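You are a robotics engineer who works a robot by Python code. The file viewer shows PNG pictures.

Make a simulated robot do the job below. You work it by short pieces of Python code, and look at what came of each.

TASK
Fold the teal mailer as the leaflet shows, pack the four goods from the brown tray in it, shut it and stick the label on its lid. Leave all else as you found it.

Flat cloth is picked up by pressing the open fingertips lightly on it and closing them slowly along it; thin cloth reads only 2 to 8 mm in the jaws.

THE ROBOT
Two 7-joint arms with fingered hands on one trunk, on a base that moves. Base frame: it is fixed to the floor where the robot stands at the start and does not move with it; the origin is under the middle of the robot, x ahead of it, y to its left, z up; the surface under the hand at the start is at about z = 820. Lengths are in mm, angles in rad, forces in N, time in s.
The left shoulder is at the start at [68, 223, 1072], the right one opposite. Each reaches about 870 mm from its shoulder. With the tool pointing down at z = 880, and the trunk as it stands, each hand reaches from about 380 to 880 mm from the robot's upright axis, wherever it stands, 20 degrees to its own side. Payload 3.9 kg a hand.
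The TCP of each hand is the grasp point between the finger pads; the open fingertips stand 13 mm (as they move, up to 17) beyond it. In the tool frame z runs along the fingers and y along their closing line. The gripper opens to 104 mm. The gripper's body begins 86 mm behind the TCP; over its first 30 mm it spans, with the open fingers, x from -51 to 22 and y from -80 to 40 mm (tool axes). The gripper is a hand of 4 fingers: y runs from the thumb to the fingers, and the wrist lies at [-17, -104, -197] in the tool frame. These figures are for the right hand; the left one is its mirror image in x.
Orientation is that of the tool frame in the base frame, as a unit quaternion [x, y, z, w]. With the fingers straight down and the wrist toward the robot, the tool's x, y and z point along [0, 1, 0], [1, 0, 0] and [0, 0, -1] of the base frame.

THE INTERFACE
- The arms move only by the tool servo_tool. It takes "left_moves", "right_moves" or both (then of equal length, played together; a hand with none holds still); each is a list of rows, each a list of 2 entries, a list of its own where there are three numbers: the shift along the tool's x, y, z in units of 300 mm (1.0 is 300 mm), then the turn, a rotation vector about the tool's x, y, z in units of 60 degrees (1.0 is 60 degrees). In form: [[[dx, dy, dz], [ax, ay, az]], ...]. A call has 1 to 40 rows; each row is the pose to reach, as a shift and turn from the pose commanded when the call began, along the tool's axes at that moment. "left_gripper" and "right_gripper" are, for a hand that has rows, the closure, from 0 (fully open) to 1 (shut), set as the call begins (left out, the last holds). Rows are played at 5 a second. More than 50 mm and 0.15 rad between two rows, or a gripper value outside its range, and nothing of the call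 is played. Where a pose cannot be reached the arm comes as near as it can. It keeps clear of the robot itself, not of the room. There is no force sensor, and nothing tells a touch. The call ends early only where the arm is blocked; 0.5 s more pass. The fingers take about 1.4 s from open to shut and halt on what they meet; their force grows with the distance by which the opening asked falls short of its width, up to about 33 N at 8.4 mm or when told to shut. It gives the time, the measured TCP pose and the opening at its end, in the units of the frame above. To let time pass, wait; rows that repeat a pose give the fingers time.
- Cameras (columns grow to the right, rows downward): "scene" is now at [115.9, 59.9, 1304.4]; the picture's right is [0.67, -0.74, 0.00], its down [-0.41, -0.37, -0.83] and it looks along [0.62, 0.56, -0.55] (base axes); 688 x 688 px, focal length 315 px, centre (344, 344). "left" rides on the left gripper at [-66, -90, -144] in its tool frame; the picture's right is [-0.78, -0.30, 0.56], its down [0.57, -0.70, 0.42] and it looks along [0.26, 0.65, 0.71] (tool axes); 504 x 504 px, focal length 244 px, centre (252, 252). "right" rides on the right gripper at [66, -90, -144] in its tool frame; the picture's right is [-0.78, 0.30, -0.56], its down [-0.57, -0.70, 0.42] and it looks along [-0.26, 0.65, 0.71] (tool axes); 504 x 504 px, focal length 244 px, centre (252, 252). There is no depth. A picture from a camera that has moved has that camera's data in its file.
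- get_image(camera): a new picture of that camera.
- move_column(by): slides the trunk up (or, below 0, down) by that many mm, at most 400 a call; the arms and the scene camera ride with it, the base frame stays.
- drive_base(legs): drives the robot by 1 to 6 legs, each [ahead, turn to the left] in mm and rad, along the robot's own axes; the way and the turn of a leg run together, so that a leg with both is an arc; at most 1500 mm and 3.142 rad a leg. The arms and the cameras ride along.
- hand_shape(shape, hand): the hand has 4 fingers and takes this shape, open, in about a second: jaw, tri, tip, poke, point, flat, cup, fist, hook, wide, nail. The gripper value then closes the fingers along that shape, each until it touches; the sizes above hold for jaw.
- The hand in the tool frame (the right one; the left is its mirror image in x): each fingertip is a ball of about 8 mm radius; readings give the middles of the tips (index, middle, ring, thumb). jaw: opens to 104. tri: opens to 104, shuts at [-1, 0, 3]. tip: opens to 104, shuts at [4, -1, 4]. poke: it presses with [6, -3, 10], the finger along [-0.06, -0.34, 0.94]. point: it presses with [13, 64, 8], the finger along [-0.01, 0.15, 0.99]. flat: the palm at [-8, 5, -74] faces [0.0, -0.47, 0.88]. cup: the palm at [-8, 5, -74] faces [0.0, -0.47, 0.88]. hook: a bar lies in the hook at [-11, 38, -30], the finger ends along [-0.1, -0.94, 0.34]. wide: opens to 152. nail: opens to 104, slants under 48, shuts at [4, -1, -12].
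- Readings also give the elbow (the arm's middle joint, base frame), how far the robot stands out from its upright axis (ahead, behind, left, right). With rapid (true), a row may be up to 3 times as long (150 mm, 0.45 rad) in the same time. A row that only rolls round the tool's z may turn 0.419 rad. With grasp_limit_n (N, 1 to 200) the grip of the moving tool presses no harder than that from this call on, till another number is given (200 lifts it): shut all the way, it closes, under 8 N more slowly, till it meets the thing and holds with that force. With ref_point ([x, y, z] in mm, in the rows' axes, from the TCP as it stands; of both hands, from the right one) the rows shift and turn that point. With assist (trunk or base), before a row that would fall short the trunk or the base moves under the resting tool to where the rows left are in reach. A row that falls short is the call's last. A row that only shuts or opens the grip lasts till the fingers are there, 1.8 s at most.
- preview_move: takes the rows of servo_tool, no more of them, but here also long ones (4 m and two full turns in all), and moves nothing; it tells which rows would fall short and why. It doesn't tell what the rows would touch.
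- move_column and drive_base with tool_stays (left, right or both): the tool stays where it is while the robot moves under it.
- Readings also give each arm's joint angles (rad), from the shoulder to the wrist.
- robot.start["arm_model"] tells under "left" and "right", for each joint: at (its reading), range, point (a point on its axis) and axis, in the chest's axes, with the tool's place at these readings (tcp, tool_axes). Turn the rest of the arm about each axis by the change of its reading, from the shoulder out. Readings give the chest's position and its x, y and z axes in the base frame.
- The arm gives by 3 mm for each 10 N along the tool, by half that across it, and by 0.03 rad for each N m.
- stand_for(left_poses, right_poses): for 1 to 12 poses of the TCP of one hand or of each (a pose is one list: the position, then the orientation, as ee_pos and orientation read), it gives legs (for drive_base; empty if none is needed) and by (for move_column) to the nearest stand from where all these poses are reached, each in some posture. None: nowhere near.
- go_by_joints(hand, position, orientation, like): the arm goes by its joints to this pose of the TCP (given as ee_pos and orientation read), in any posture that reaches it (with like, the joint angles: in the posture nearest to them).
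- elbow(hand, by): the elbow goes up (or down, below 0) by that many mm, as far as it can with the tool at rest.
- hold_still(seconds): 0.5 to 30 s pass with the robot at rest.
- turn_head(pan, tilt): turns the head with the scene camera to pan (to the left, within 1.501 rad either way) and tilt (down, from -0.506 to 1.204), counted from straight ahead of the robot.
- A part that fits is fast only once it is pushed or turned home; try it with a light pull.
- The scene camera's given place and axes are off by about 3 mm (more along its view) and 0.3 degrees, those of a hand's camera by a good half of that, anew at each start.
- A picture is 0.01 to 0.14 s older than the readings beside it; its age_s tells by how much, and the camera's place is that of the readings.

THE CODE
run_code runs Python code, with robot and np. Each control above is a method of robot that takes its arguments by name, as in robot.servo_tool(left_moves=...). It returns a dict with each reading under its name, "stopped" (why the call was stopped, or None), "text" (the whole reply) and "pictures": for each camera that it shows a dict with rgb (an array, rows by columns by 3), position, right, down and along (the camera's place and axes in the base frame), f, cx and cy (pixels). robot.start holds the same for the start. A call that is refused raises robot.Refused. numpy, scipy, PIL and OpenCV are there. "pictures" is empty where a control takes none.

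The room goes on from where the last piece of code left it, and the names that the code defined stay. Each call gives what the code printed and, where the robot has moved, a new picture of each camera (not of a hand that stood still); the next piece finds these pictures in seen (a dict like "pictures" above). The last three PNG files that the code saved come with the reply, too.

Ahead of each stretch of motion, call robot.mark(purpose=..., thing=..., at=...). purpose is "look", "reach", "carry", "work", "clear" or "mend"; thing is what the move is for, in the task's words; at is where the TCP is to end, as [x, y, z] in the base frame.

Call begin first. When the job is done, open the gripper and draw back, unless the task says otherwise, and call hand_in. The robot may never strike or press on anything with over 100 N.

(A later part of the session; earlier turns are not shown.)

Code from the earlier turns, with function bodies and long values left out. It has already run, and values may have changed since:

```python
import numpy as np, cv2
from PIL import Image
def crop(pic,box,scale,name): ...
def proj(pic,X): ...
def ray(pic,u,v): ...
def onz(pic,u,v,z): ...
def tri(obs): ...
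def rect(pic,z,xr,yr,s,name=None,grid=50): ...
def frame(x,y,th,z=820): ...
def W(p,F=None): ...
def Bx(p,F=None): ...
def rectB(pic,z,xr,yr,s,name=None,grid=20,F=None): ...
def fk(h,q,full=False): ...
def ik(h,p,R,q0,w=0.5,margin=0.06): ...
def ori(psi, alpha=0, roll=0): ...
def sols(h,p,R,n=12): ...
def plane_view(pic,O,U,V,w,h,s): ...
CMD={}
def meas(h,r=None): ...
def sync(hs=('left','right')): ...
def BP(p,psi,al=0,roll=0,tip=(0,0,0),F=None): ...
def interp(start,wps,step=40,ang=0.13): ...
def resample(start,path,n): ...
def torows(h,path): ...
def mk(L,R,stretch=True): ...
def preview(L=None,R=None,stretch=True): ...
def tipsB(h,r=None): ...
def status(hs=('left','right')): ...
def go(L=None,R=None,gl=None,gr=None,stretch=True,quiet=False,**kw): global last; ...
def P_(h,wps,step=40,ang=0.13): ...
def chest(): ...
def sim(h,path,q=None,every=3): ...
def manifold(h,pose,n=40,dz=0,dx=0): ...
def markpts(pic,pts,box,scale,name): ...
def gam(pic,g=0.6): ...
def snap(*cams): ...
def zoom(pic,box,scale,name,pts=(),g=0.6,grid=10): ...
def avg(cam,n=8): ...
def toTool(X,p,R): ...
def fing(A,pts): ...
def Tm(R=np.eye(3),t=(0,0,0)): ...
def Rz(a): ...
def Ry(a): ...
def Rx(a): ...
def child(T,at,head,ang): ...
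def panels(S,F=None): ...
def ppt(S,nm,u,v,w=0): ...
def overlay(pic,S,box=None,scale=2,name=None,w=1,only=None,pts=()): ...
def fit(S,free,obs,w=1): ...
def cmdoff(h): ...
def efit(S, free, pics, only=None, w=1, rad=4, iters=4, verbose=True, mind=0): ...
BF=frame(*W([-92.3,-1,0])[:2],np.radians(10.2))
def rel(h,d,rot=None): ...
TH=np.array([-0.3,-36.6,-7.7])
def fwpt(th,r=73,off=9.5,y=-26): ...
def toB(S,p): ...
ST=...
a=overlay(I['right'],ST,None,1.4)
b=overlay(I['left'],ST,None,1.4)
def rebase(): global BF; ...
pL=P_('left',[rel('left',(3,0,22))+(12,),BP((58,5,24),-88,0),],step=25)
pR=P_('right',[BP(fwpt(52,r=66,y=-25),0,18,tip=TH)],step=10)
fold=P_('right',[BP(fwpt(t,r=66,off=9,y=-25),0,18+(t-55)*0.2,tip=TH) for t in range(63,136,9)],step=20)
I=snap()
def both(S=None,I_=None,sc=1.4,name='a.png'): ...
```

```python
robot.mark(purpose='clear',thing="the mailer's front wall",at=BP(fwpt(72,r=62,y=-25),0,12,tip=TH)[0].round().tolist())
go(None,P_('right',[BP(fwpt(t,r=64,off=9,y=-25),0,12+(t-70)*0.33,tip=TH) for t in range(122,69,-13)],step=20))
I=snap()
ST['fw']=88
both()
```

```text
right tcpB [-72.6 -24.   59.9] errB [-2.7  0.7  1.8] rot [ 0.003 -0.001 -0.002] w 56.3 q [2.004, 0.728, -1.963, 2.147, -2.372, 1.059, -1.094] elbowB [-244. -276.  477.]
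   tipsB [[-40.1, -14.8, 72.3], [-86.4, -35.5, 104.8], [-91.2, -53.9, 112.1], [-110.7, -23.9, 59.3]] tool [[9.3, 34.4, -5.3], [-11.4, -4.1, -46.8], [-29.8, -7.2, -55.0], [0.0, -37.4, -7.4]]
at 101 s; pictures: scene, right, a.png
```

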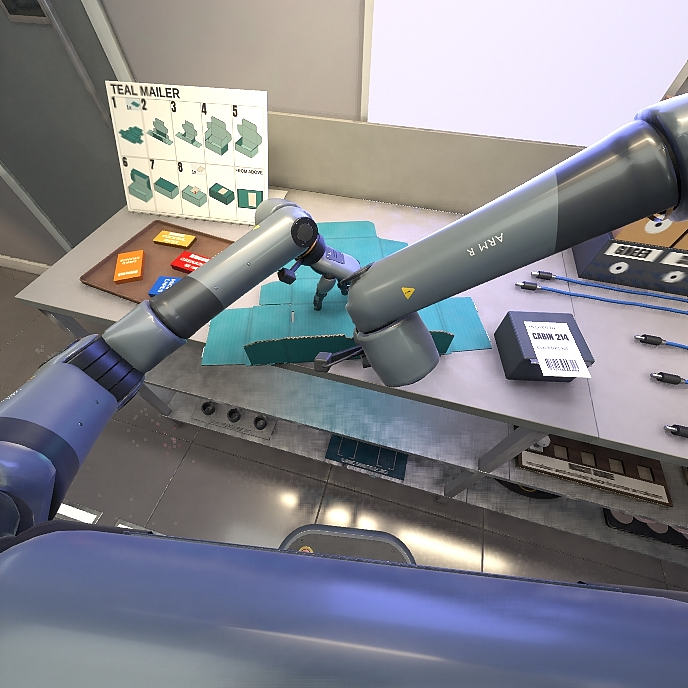

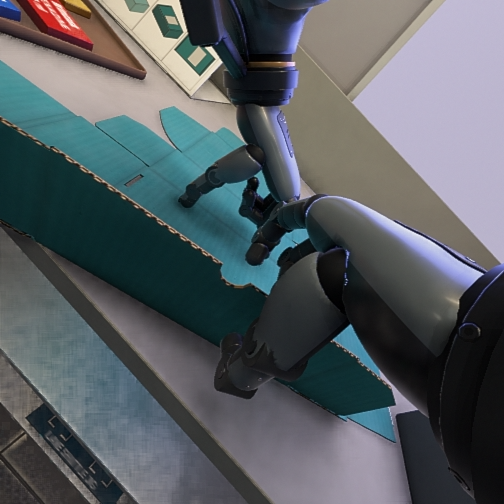

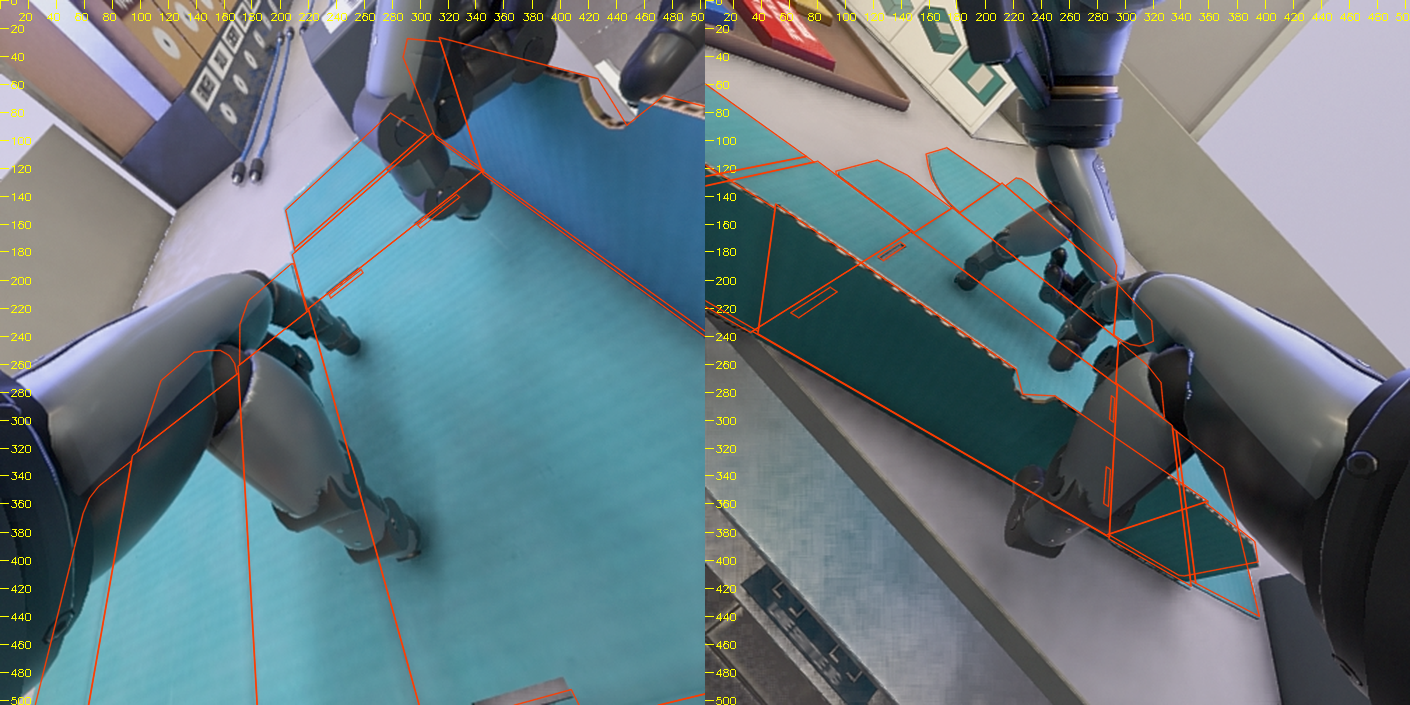

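```python
robot.mark(purpose='reach',thing="the mailer's front wall",at=W((-77,6,56)).round().tolist())
pL=P_('left',[BP((62,20,45),-86,0)+(20,),BP((115,320,75),-78,8)],step=40)
pR=P_('right',[BP((-77,6,60),0,6)],step=10)
preview(pL,pR)
go(pL,pR)
last=robot.hand_shape(shape='flat',hand='left')
last=robot.hand_shape(shape='jaw',hand='right')
status()
```

```text
every row is in reach
left fingertips at the last pose, as now bent (base frame): [[655.0, 719.0, 898.0], [648.0, 785.0, 940.0], [663.0, 798.0, 948.0], [616.0, 821.0, 886.0]]
right fingertips at the last pose, as now bent (base frame): [[564.0, 436.0, 889.0], [529.0, 405.0, 926.0], [530.0, 386.0, 933.0], [498.0, 409.0, 883.0]]
left tcpB [117.6 321.2  73.3] errB [ 2.6  1.2 -1.7] rot [-0.     0.004  0.001] w 102.5 q [0.541, 1.019, -0.161, 1.358, 1.738, -1.471, -1.066] elbowB [-248.  459.  211.]
   tipsB [[117.4, 263.2, 78.7], [126.8, 333.6, 117.6], [144.2, 341.1, 125.6], [105.0, 378.4, 64.2]] tool [[-12.3, 56.9, 2.6], [11.5, -4.0, -45.3], [30.0, -6.5, -53.8], [-0.3, -59.3, 0.9]]
right tcpB [-76.9   5.9  59.3] errB [ 0.1 -0.1 -0.7] rot [0.004 0.002 0.002] w 56.3 q [2.005, 0.668, -1.915, 2.049, -2.189, 1.009, -1.211] elbowB [-235. -261.  478.]
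   tipsB [[-43.2, 15.3, 68.2], [-85.7, -5.3, 103.9], [-89.7, -24.1, 113.2], [-114.9, 5.8, 62.8]] tool [[9.3, 34.4, -5.3], [-11.0, -4.2, -45.3], [-29.8, -7.2, -55.0], [0.0, -37.4, -7.4]]
left tcpB [117.8 321.1  72.9] errB [ 2.8  1.1 -2.1] rot [-0.     0.004  0.001] w 0.0 q [0.541, 1.019, -0.161, 1.358, 1.738, -1.471, -1.066] elbowB [-248.  459.  211.]
   tipsB [[120.7, 228.7, 110.4], [150.7, 223.7, 106.2], [175.5, 238.4, 110.1], [85.3, 265.2, 126.9]] tool [[-16.6, 95.3, -24.5], [11.7, 105.8, -18.9], [39.0, 97.2, -24.1], [-43.7, 54.9, -46.7]]
right tcpB [-76.6   6.   58.8] errB [ 0.4  0.  -1.2] rot [ 0.005 -0.     0.004] w 99.4 q [2.005, 0.667, -1.915, 2.049, -2.189, 1.009, -1.211] elbowB [-235. -261.  478.]
   tipsB [[-18.3, 17.5, 62.2], [-19.4, -4.5, 60.1], [-24.1, -28.2, 61.8], [-135.4, 6.0, 50.4]] tool [[11.2, 58.3, 2.8], [-10.8, 56.9, 4.6], [-34.4, 52.4, 2.3], [0.1, -59.4, 2.2]]
at 106 s; pictures: scene, right, left
```

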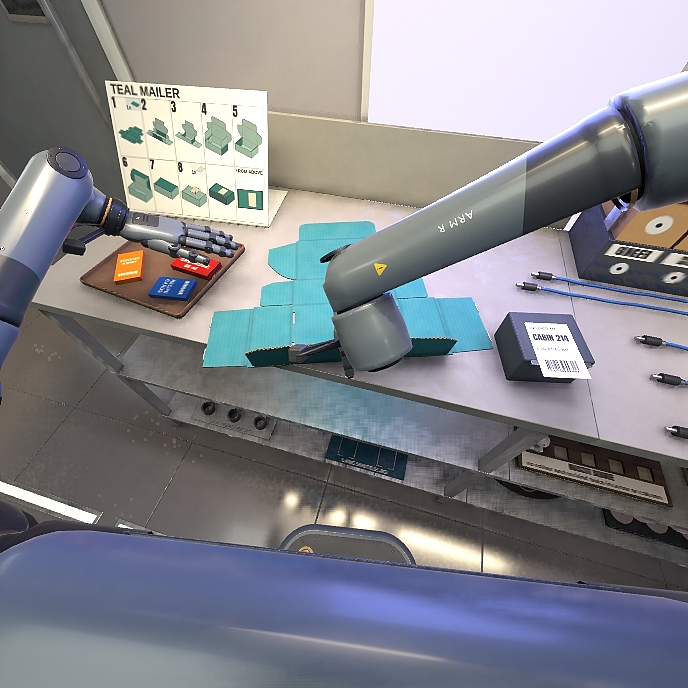

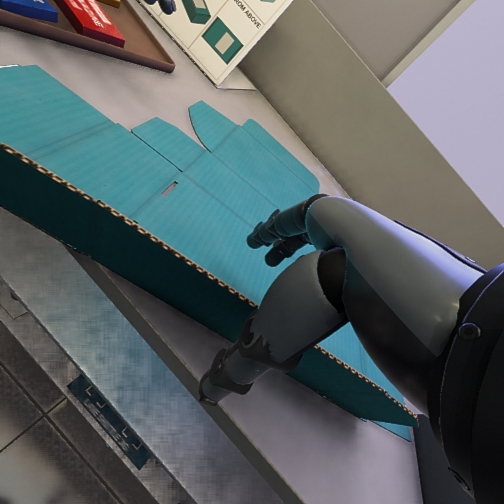

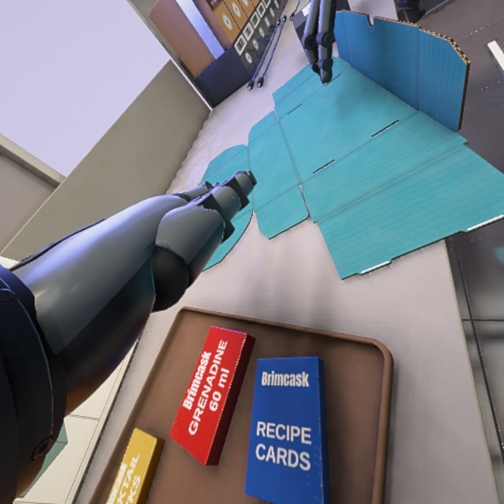

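```python
I=snap()
ST=efit(ST,['x','y','th'],[I['scene'],I['left'],I['right']],only=['sL','sR','s2L','s2R','tuck','dL','beL'],rad=6)
ST=fit(ST,['fw'],[(I['left'],'feL',(72.5,62,0),(470,63)),(I['right'],'feR',(72.5,-62,0),(416,422))])
both();overlay(I['scene'],ST,(170,200,520,440),3.5,'c.png')
```

```text
{'x': -0.9, 'y': -3.2, 'th': 0.2} n 281 med 0.47
{'fw': np.float64(81.3)} res [-1.1, 2.5, 2.7, 2.5]
at 106 s; pictures: a.png, c.png
```

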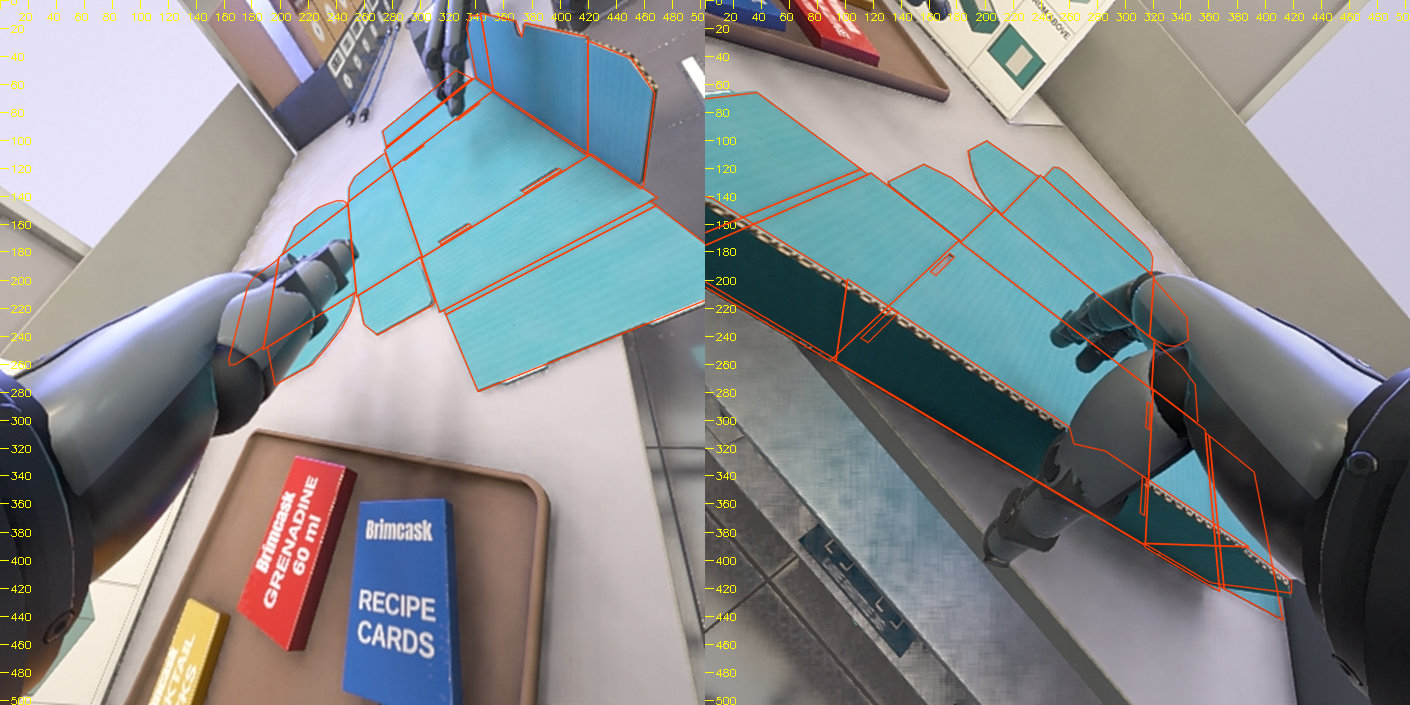

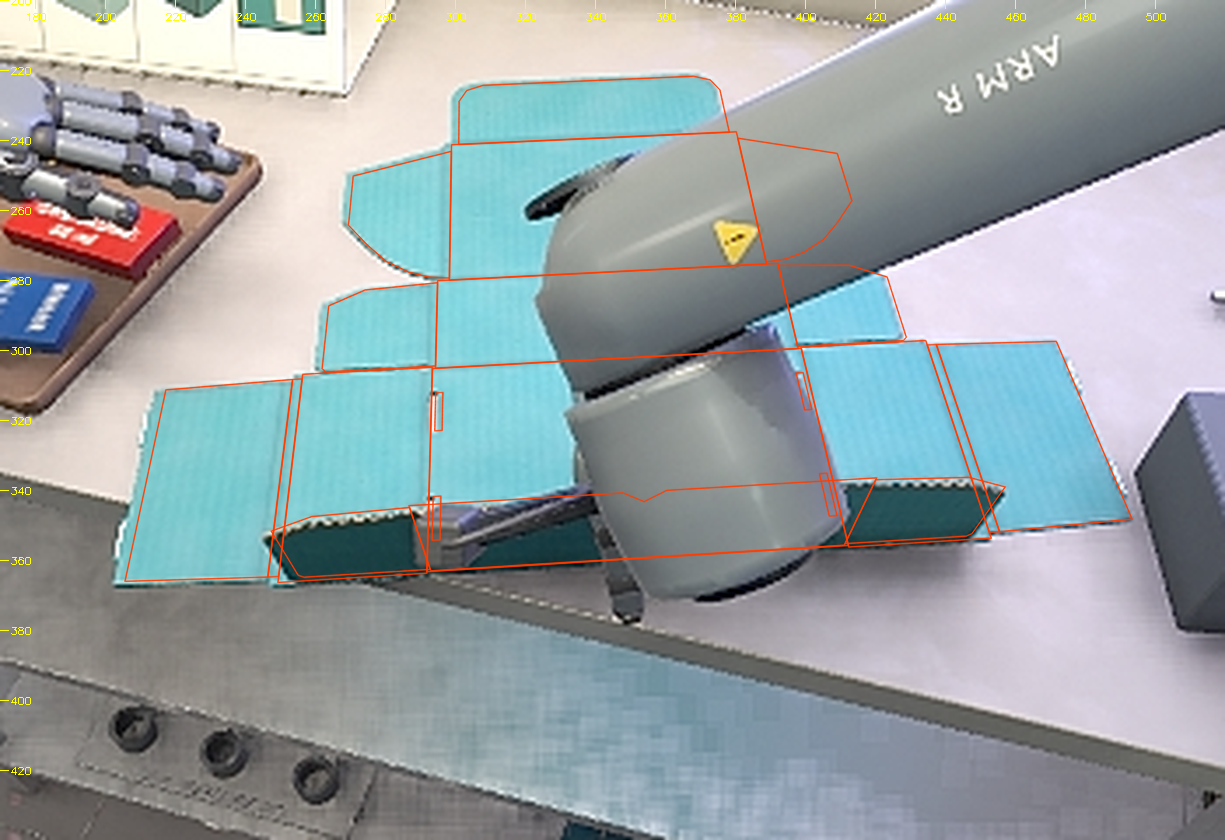

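```python
ST.update(x=-0.9,y=-2.5,th=0.2);rebase()
go(None,P_('right',[BP((-85.5,8,55),0,9)]*4,step=10),gr=1.0,grasp_limit_n=14)
robot.mark(purpose='carry',thing='the teal mailer',at=W((-45,8,190)).round().tolist())
pR=P_('right',[BP((-82,8,85),0,7),BP((-68,8,140),0,2),BP((-48,8,190),0,-3)],step=14)
preview(None,pR)
go(None,pR)
I=snap()
```

```text
right tcpB [-85.2   7.6  54.7] errB [ 0.3 -0.4 -0.3] rot [-0.     0.003  0.002] w 55.6 q [1.998, 0.648, -1.916, 2.107, -2.279, 1.075, -1.112] elbowB [-233. -255.  477.]
   tipsB [[-51.8, 17.7, 56.6], [-47.0, -3.2, 57.6], [-49.8, -25.5, 60.0], [-118.6, 7.2, 46.9]] tool [[10.0, 33.3, 3.2], [-10.9, 38.1, 3.0], [-33.2, 35.7, 0.2], [-0.3, -34.3, 2.6]]
every row is in reach
right fingertips at the last pose, as now bent (base frame): [[590.0, 442.0, 1004.0], [600.0, 423.0, 1004.0], [603.0, 402.0, 1008.0], [529.0, 416.0, 1009.0]]
right tcpB [-46.8   7.9 188.9] errB [ 1.2 -0.1 -1.1] rot [-0.     0.    -0.003] w 0.0 q [2.149, 0.871, -1.815, 1.866, -1.588, 0.997, -1.836] elbowB [-280. -293.  522.]
   tipsB [[-43.0, 15.2, 184.2], [-44.8, -2.7, 185.6], [-42.8, -22.5, 188.5], [-52.1, 7.4, 187.6]] tool [[7.3, 4.0, 4.5], [-10.6, 2.2, 3.2], [-30.4, 4.1, 0.2], [-0.5, -5.2, 1.6]]
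at 110 s; pictures: scene, right
```

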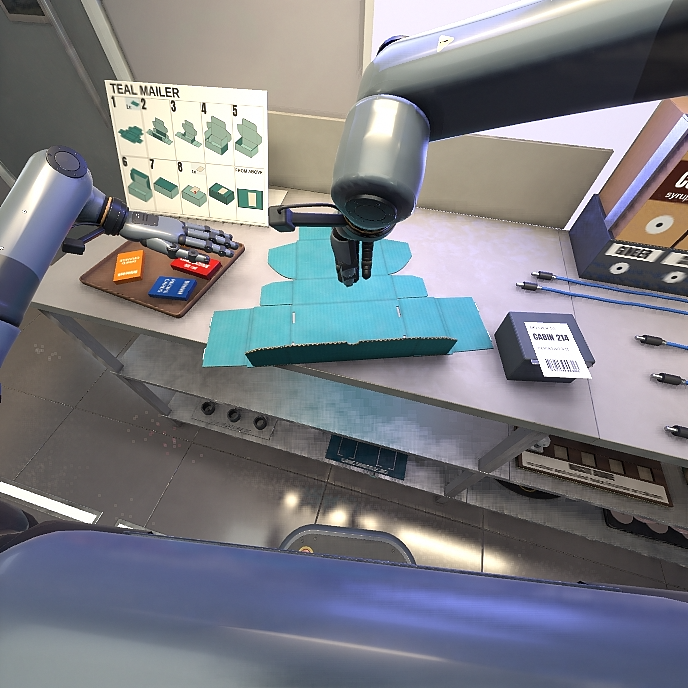

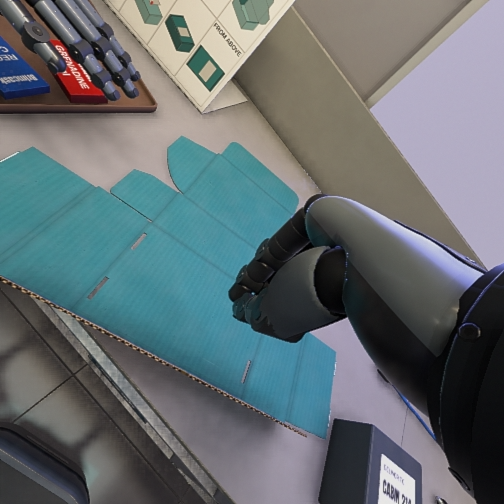

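```python
zoom(I['scene'],(230,320,470,380),5,'a.png')
S_=fit(ST,['fw'],[(I['left'],'feL',(72.5,62,0),(470,63))])
overlay(I['left'],S_,(330,0,504,160),5,'b.png')
robot.mark(purpose='mend',thing="the mailer's front wall",at=W((-86,8,55)).round().tolist())
go(None,P_('right',[BP((-80,8,115),0,6),BP((-86,8,55),0,9)+(20,)],step=25),gr=0.6,grasp_limit_n=200)
def grip(h,g,n=1,**kw):
    return go(**{('L' if h=='left' else 'R'):[CMD[h]]*n,('gl' if h=='left' else 'gr'):g},**kw)
grip('right',1.0,grasp_limit_n=14)
print(last['clock'])
```

```text
{'fw': np.float64(80.0)} res [1.1, 2.3]
right tcpB [-85.3   8.3  53.9] errB [ 0.7  0.3 -1.1] rot [0.004 0.004 0.001] w 40.3 q [2.019, 0.639, -1.93, 2.107, -2.274, 1.059, -1.093] elbowB [-232. -249.  480.]
   tipsB [[-57.1, 16.7, 53.8], [-57.2, -2.4, 53.9], [-56.1, -23.8, 58.6], [-113.5, 8.6, 46.1]] tool [[8.4, 27.8, 4.4], [-10.7, 27.8, 4.2], [-32.1, 29.5, -0.3], [0.3, -29.1, 3.4]]
right tcpB [-85.5   8.4  54.3] errB [ 0.5  0.4 -0.7] rot [0.002 0.003 0.004] w 0.0 q [2.021, 0.639, -1.93, 2.108, -2.272, 1.059, -1.096] elbowB [-232. -249.  480.]
   tipsB [[-79.3, 16.2, 53.0], [-79.2, -2.2, 51.6], [-79.0, -21.3, 54.4], [-94.2, 8.5, 49.6]] tool [[7.8, 5.9, 2.3], [-10.6, 5.7, 3.6], [-29.7, 6.3, 0.8], [0.1, -9.4, 3.3]]
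114.5
at 115 s; pictures: scene, right, a.png, b.png
```

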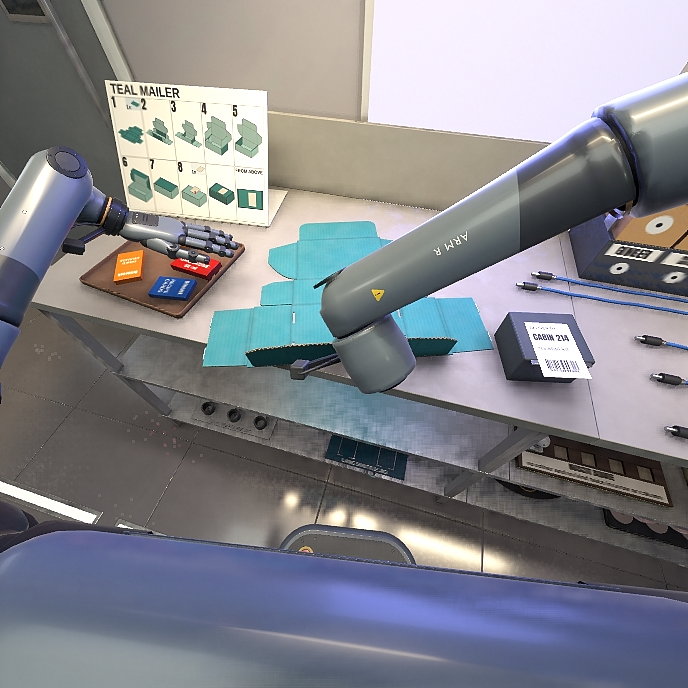

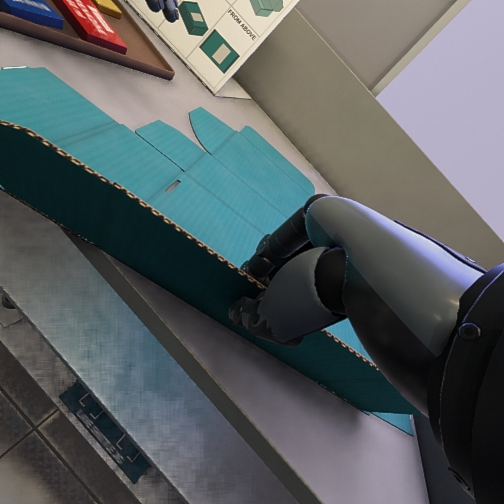

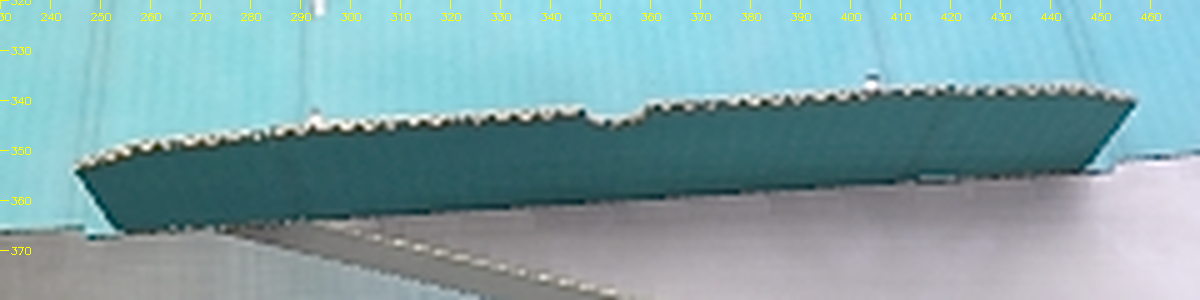

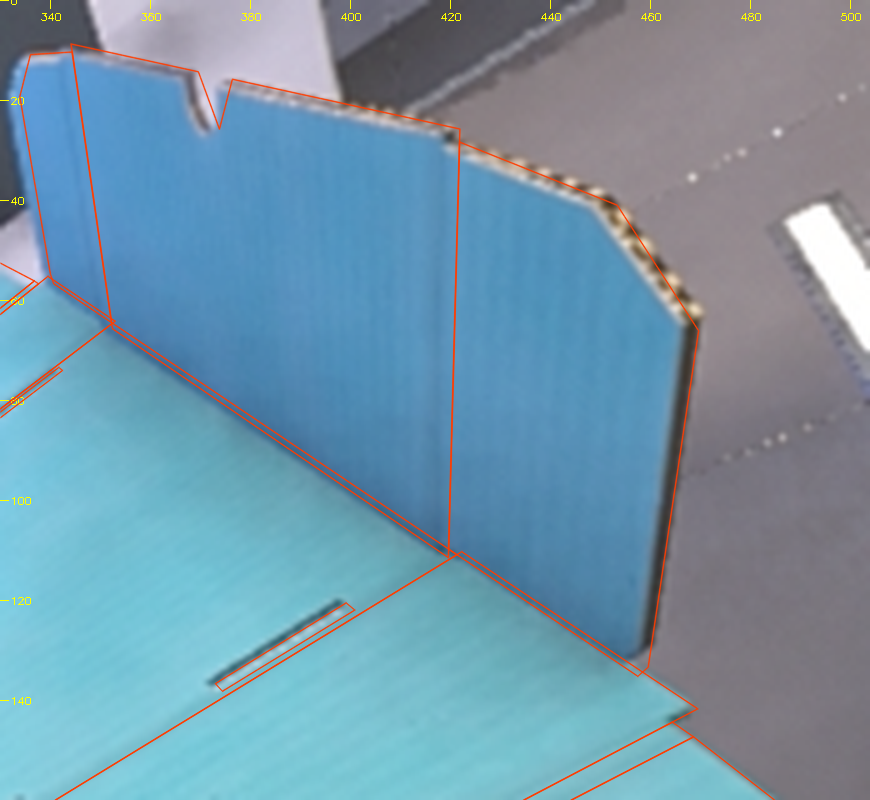

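```python
robot.mark(purpose='carry',thing='the teal mailer',at=W((-48,8,190)).round().tolist())
pR=P_('right',[BP((-82,8,85),0,7),BP((-68,8,140),0,2),BP((-48,8,190),0,-3)],step=16)
go(None,pR)
I=snap()
```

```text
right tcpB [-47.4   7.6 190.3] errB [ 0.6 -0.4  0.3] rot [ 0.     0.003 -0.003] w 0.0 q [2.152, 0.871, -1.82, 1.868, -1.585, 0.991, -1.833] elbowB [-283. -295.  521.]
   tipsB [[-40.5, 14.4, 187.0], [-41.9, -3.1, 186.4], [-41.9, -22.5, 190.1], [-55.7, 7.8, 188.2]] tool [[6.9, 7.1, 2.9], [-10.6, 5.7, 3.6], [-30.0, 5.6, -0.1], [0.2, -8.2, 2.6]]
at 117 s; pictures: scene, right
```

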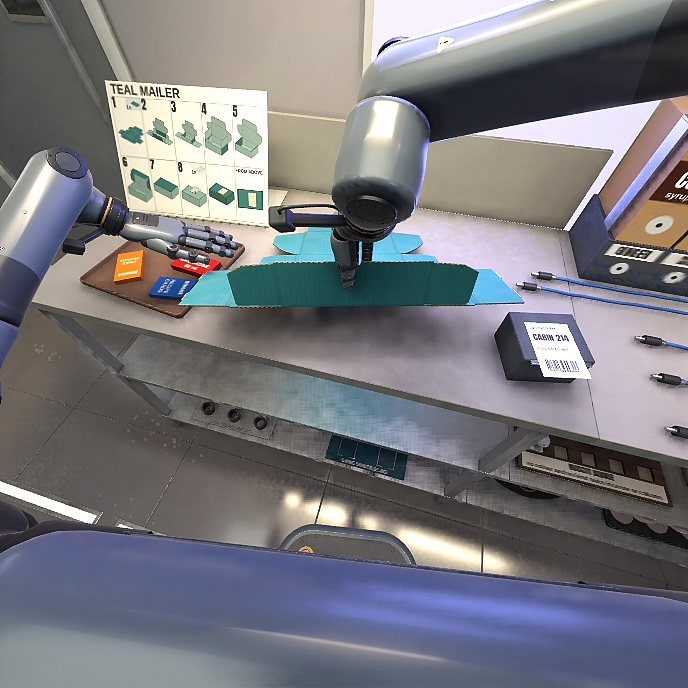

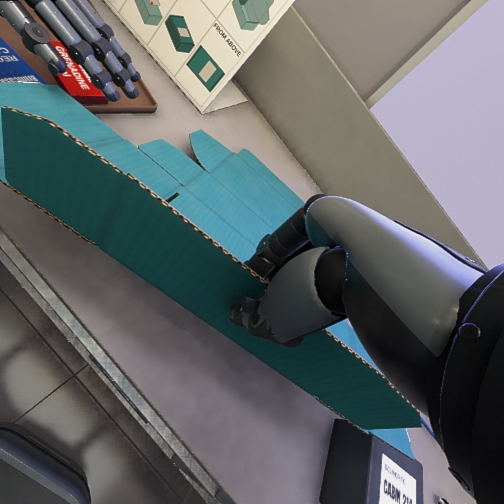

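```python
zoom(I['left'],(180,0,504,300),4,'a.png',g=0.8,grid=20)
zoom(I['scene'],(170,200,540,330),3.5,'b.png',g=0.8,grid=20)
```

```text
at 117 s; pictures: a.png, b.png
```

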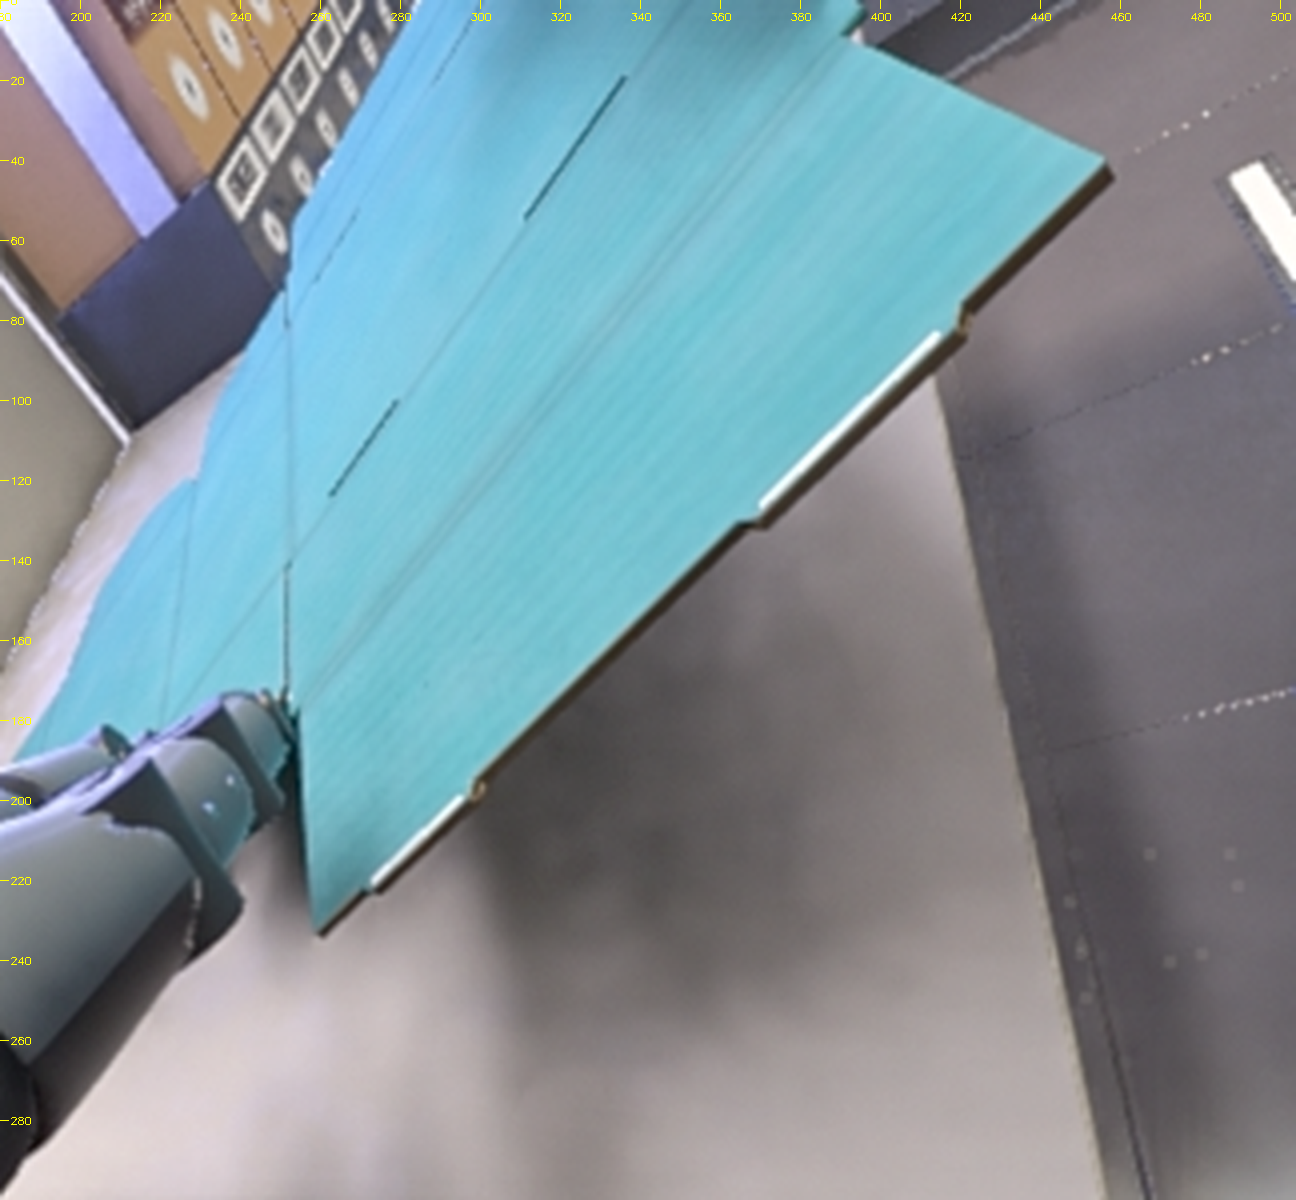

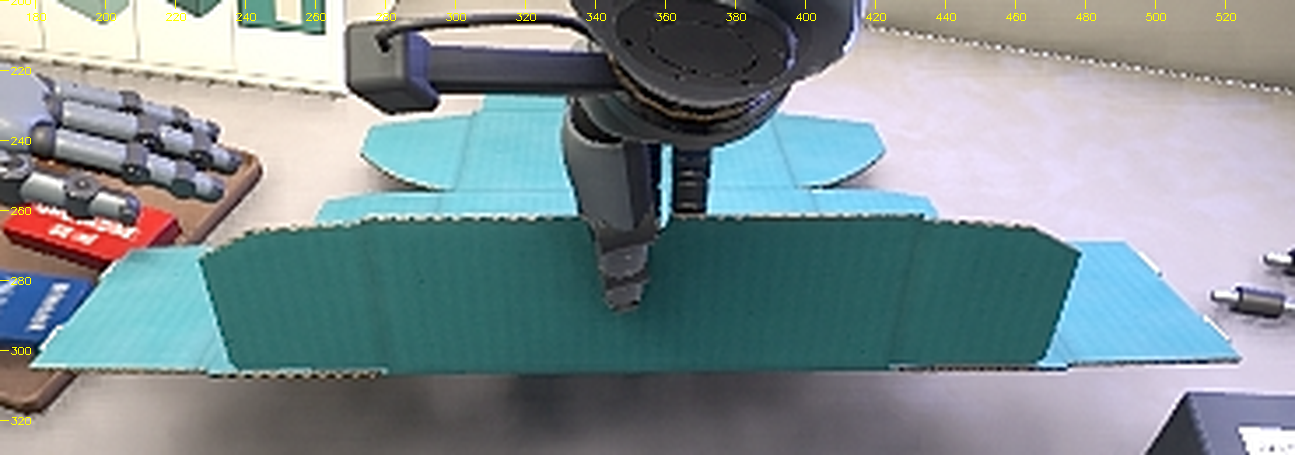

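```python
Lc,Sc,Rc_=I['left'],I['scene'],I['right']
S=dict(ST);S.update(x=15,z=110,ry=18,bw=3,lid=3,fw=85)
obs=[(Lc,'s2L',(79,71),(455.5,39.5)),(Lc,'s2L',(79,-71),(259.5,232)),(Lc,'sL',(0,-78),(252,141)),(Lc,'base',(56,112.5),(262,124)),(Lc,'base',(-56,112.5),(336,19)),
(Sc,'s2L',(79,71),(179,305)),(Sc,'s2R',(79,-71),(524,302.5)),(Sc,'s2R',(79,71),(491,269)),(Sc,'dL',(72.5,-62),(273,244)),(Sc,'dR',(72.5,62),(423,243)),(Sc,'dR',(72.5,117),(419,235.5)),(Sc,'feR',(72.5,-62),(478,273)),(Sc,'feL',(72.5,62),(227.5,273)),(Rc_,'dL',(72.5,-62),(189,134)),(Rc_,'beL',(72.5,-62),(138,147))]
S=fit(S,['x','y','z','th','ry','rx','bw','lid','fw','sL','sR'],obs)
both(S)
for nm,u,v in (('bw',0,117),('bw',81,117),('lid',70,110),('lid',149,110),('tuck',75,85),('beL',72,-5),('beL',72,-62),('dL',72,-62),('dL',72,-117),('s2L',79,-71),('s2L',79,71),('base',-77,0)): print(nm,u,v,Bx(ppt(S,nm,u,v)).round())
```

```text
{'x': np.float64(17.3), 'y': np.float64(-3.7), 'z': np.float64(110.7), 'th': np.float64(-3.5), 'ry': np.float64(19.0), 'rx': np.float64(0.7), 'bw': np.float64(-20.2), 'lid': np.float64(48.2), 'fw': np.float64(77.1), 'sL': np.float64(-0.6), 'sR': np.float64(0.8)} res [2.6, -1.0, -2.1, 3.6, -0.1, 0.6, 0.3, 0.0, -0.6, -0.3, 1.6, -1.9, -2.1, -1.1, -1.7, 0.0, -0.6, 3.1, 0.9, 4.7, 2.3, -4.5, -0.5, 0.6, 0.6, -0.1, -5.3, 0.2, 13.7, 1.8]
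bw 0 117 [ 98. 109.  88.]
bw 81 117 [160. 105.  37.]
lid 70 110 [229.  93.  47.]
lid 149 110 [307.  88.  60.]
tuck 75 85 [379.  58.  71.]
beL 72 -5 [106. 181.  86.]
beL 72 -62 [150. 178.  49.]
dL 72 -62 [226. 165.  47.]
dL 72 -117 [280. 162.  55.]
s2L 79 -71 [102. 279.  90.]
s2L 79 71 [-32. 287. 136.]
base -77 0 [-55.   1. 137.]
at 117 s; pictures: a.png
```

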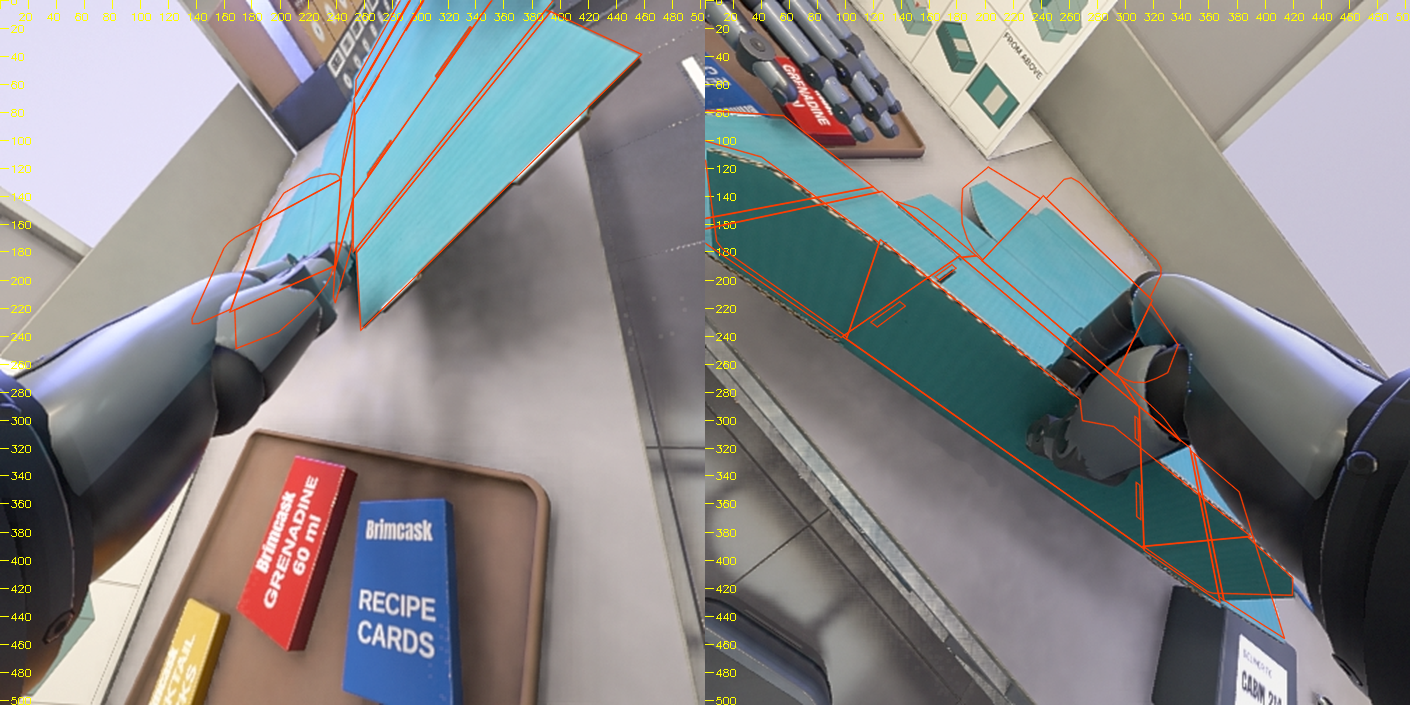

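```python
TFL=np.array([-43.7,54.9,-46.7])
def toolpts(pose,h='left',pts=None):
    m=np.array([-1,1,1]) if h=='left' else np.ones(3)
    pts=pts or {'cam':(66,-90,-144),'wrist':(-17,-104,-197),'palm':(-8,5,-74)}
    return {k:Bx(pose[0]+pose[1]@(np.array(v)*m)).round().tolist() for k,v in pts.items()}
FL={'cam':(66,-90,-144),'wrist':(-17,-104,-197),'palm':(-8,5,-74),'th':(43.7,54.9,-46.7),'ix':(16.6,95.3,-24.5),'mid':(-11.7,105.8,-18.9),'ring':(-39,97.2,-24.1)}
wps=[BP((135,262,112),-80,9,tip=TFL),BP((148,240,45),-83,12,tip=TFL),BP((153,215,28),-84,13,tip=TFL),BP((156,132,27),-85,13,tip=TFL)]
for w in wps: print(toolpts(w,'left',FL))
pL=P_('left',wps,step=25)
sim('left',pL);preview(pL,None)
print('dispenser top',[Bx(onz(I['scene'],u,v,895)).round() for u,v in((509,312),(573,313),(527,358))], 'foot',[Bx(onz(I['scene'],u,v,820)).round() for u,v in((495,334),(507,379))])
```

```text
{'cam': [86.0, 414.0, 185.0], 'wrist': [163.0, 450.0, 236.0], 'palm': [177.0, 324.0, 131.0], 'th': [135.0, 262.0, 112.0], 'ix': [169.0, 224.0, 96.0], 'mid': [199.0, 218.0, 93.0], 'ring': [224.0, 232.0, 96.0]}
{'cam': [106.0, 398.0, 110.0], 'wrist': [185.0, 433.0, 159.0], 'palm': [193.0, 300.0, 61.0], 'th': [148.0, 240.0, 45.0], 'ix': [180.0, 199.0, 32.0], 'mid': [210.0, 192.0, 28.0], 'ring': [236.0, 204.0, 32.0]}
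{'cam': [114.0, 375.0, 90.0], 'wrist': [194.0, 409.0, 139.0], 'palm': [199.0, 275.0, 43.0], 'th': [153.0, 215.0, 28.0], 'ix': [185.0, 174.0, 15.0], 'mid': [214.0, 165.0, 12.0], 'ring': [240.0, 178.0, 15.0]}
{'cam': [120.0, 293.0, 89.0], 'wrist': [200.0, 325.0, 138.0], 'palm': [203.0, 191.0, 42.0], 'th': [156.0, 132.0, 27.0], 'ix': [187.0, 90.0, 14.0], 'mid': [216.0, 81.0, 11.0], 'ring': [242.0, 93.0, 14.0]}
0 e 0.0 [ 0.61  0.98 -0.19  1.26  1.72 -1.48 -1.11] elb [-226.  450.  218.] wr [125. 452. 248.]
3 e 0.0 [ 0.82  0.84 -0.28  0.89  1.67 -1.51 -1.31] elb [-181.  402.  230.] wr [169. 446. 216.]
6 e 1.3 [ 1.04  0.67 -0.31  0.37  1.6  -1.5  -1.62] elb [-143.  337.  255.] wr [183. 432. 159.]
7 e 3.7 [ 1.04  0.64 -0.29  0.36  1.59 -1.48 -1.63] elb [-141.  330.  252.] wr [184. 420. 150.]
8 e 6.3 [ 1.04  0.62 -0.29  0.36  1.58 -1.45 -1.64] elb [-141.  324.  248.] wr [185. 407. 141.]
9 e 4.2 [ 1.05  0.59 -0.3   0.36  1.58 -1.44 -1.62] elb [-139.  315.  247.] wr [189. 387. 140.]
12 e 0.9 [ 1.09  0.5  -0.34  0.36  1.58 -1.38 -1.56] elb [-135.  287.  247.] wr [199. 325. 137.]
left hand would fall short: row 7, 8, 9, 10, 11, 12 (row 7: the arm is stretched; short by 5.0 mm and 0.0 rad; the last pose is in reach with the trunk moved by -50.0 mm; with assist the robot looks for a place from which the rows are in reach)
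left fingertips at the last pose, as now bent (base frame): [[769.0, 564.0, 834.0], [799.0, 563.0, 832.0], [822.0, 582.0, 835.0], [731.0, 597.0, 848.0]]
dispenser top [array([ -39., -301.,   75.]), array([ -51., -421.,   75.]), array([-143., -292.,   75.])] foot [array([ -35., -305.,    0.]), array([-142., -290.,    0.])]
at 117 s; pictures: scene
```

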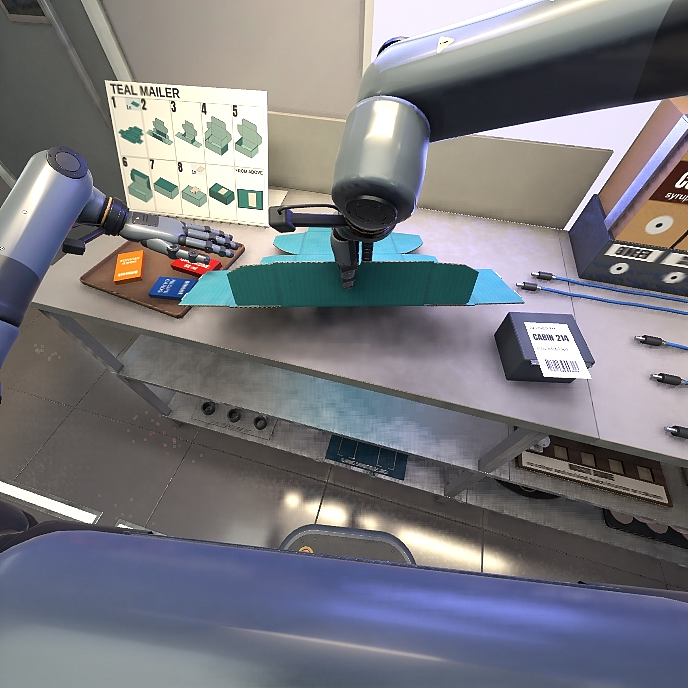

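```python
robot.mark(purpose='reach',thing="the mailer's back wall",at=BP((156,132,27),-85,13,tip=TFL)[0].round().tolist())
last=robot.drive_base(legs=[[45,0]],tool_stays='both')
print(last['stopped'],last['robot x, y, heading']);status()
for h in('left','right'):
    print(h,cmdoff(h).mean(0).round(1))
sync()
wps=[BP((135,262,112),-80,9,tip=TFL),BP((148,238,55),-83,10,tip=TFL),BP((153,205,31),-84,11,tip=TFL),BP((156,132,28),-85,13,tip=TFL)]
pL=P_('left',wps,step=25)
preview(pL,None)
```

```text
None [124.9, 350.8, 0.086]
left tcpB [118.8 323.   74.3] errB [ 1.7  0.9 -0.7] rot [-0.     0.004  0.001] w 0.0 q [0.335, 1.093, -0.049, 1.574, 1.792, -1.436, -1.014] elbowB [-242.  484.  210.]
   tipsB [[121.3, 230.5, 111.8], [151.3, 225.4, 107.6], [176.2, 240.1, 111.5], [89.2, 266.7, 128.8]] tool [[-16.6, 95.3, -24.5], [11.7, 105.8, -18.9], [39.0, 97.2, -24.1], [-40.7, 56.1, -47.0]]
right tcpB [-47.7   7.9 190.2] errB [ 0.3 -0.1  0.2] rot [ 0.002  0.    -0.003] w 0.0 q [2.211, 0.892, -1.812, 2.007, -1.602, 1.016, -1.705] elbowB [-250. -298.  535.]
   tipsB [[-40.8, 14.7, 186.9], [-42.3, -2.7, 186.3], [-42.2, -22.2, 189.9], [-56.1, 8.1, 188.0]] tool [[6.9, 7.1, 2.9], [-10.6, 5.7, 3.6], [-30.0, 5.6, -0.1], [0.2, -8.2, 2.6]]
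left [-0.3 -0.6 -0.7]
right [-0.  -0.3 -1. ]
every row is in reach
left fingertips at the last pose, as now bent (base frame): [[768.0, 562.0, 835.0], [798.0, 562.0, 832.0], [821.0, 580.0, 835.0], [730.0, 596.0, 848.0]]
at 119 s; pictures: scene
```

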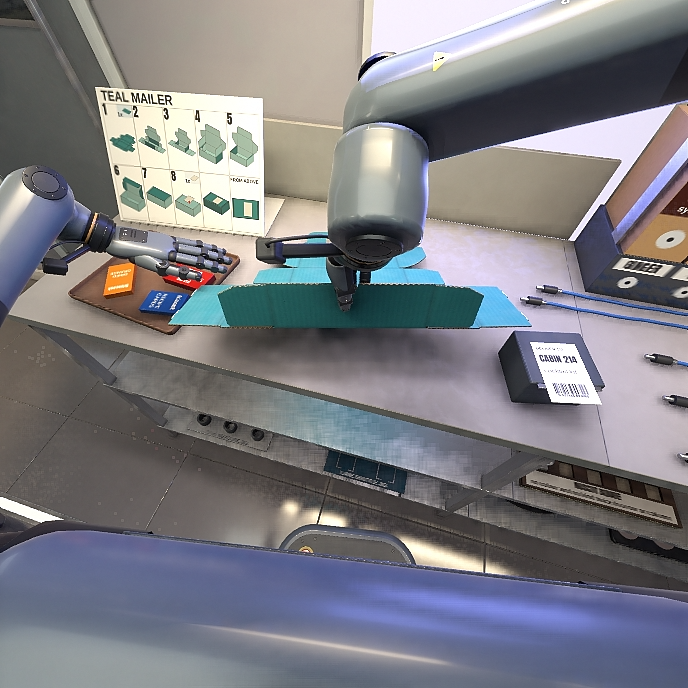

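```python
go(pL,None)
```

```text
left tcpB [194.9 178.  -30.1] errB [-0.9 -0.6 -0.2] rot [ 0.    -0.005  0.005] w 0.0 q [0.698, 0.667, -0.318, 1.072, 1.6, -1.342, -1.255] elbowB [-150.  364.  178.]
   tipsB [[186.2, 89.5, 15.1], [215.4, 80.7, 12.2], [241.7, 92.7, 15.4], [158.1, 130.3, 28.1]] tool [[-16.6, 95.3, -24.5], [11.7, 105.8, -18.9], [39.0, 97.2, -24.1], [-40.7, 56.1, -47.0]]
at 122 s; pictures: scene, left
```

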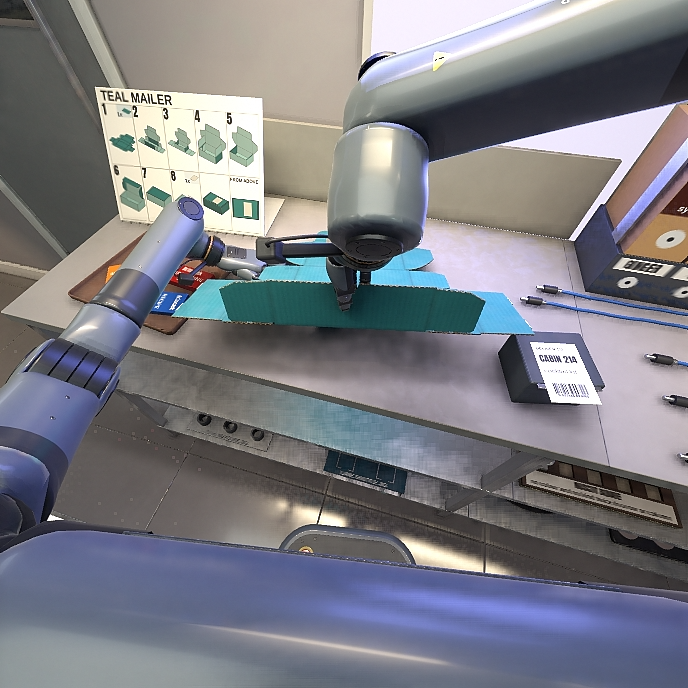

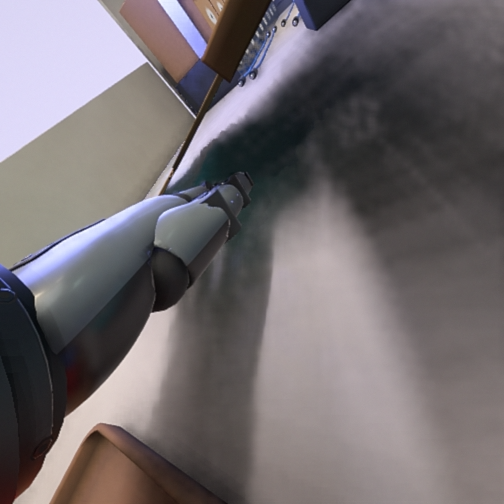

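```python
I=snap()
zoom(I['scene'],(140,200,560,360),3.2,'b.png',g=0.8,grid=20)
zoom(I['right'],(0,0,330,300),3.6,'a.png',g=0.7,grid=20,pts=W(tipsB('left')))
```

```text
at 122 s; pictures: b.png, a.png
```

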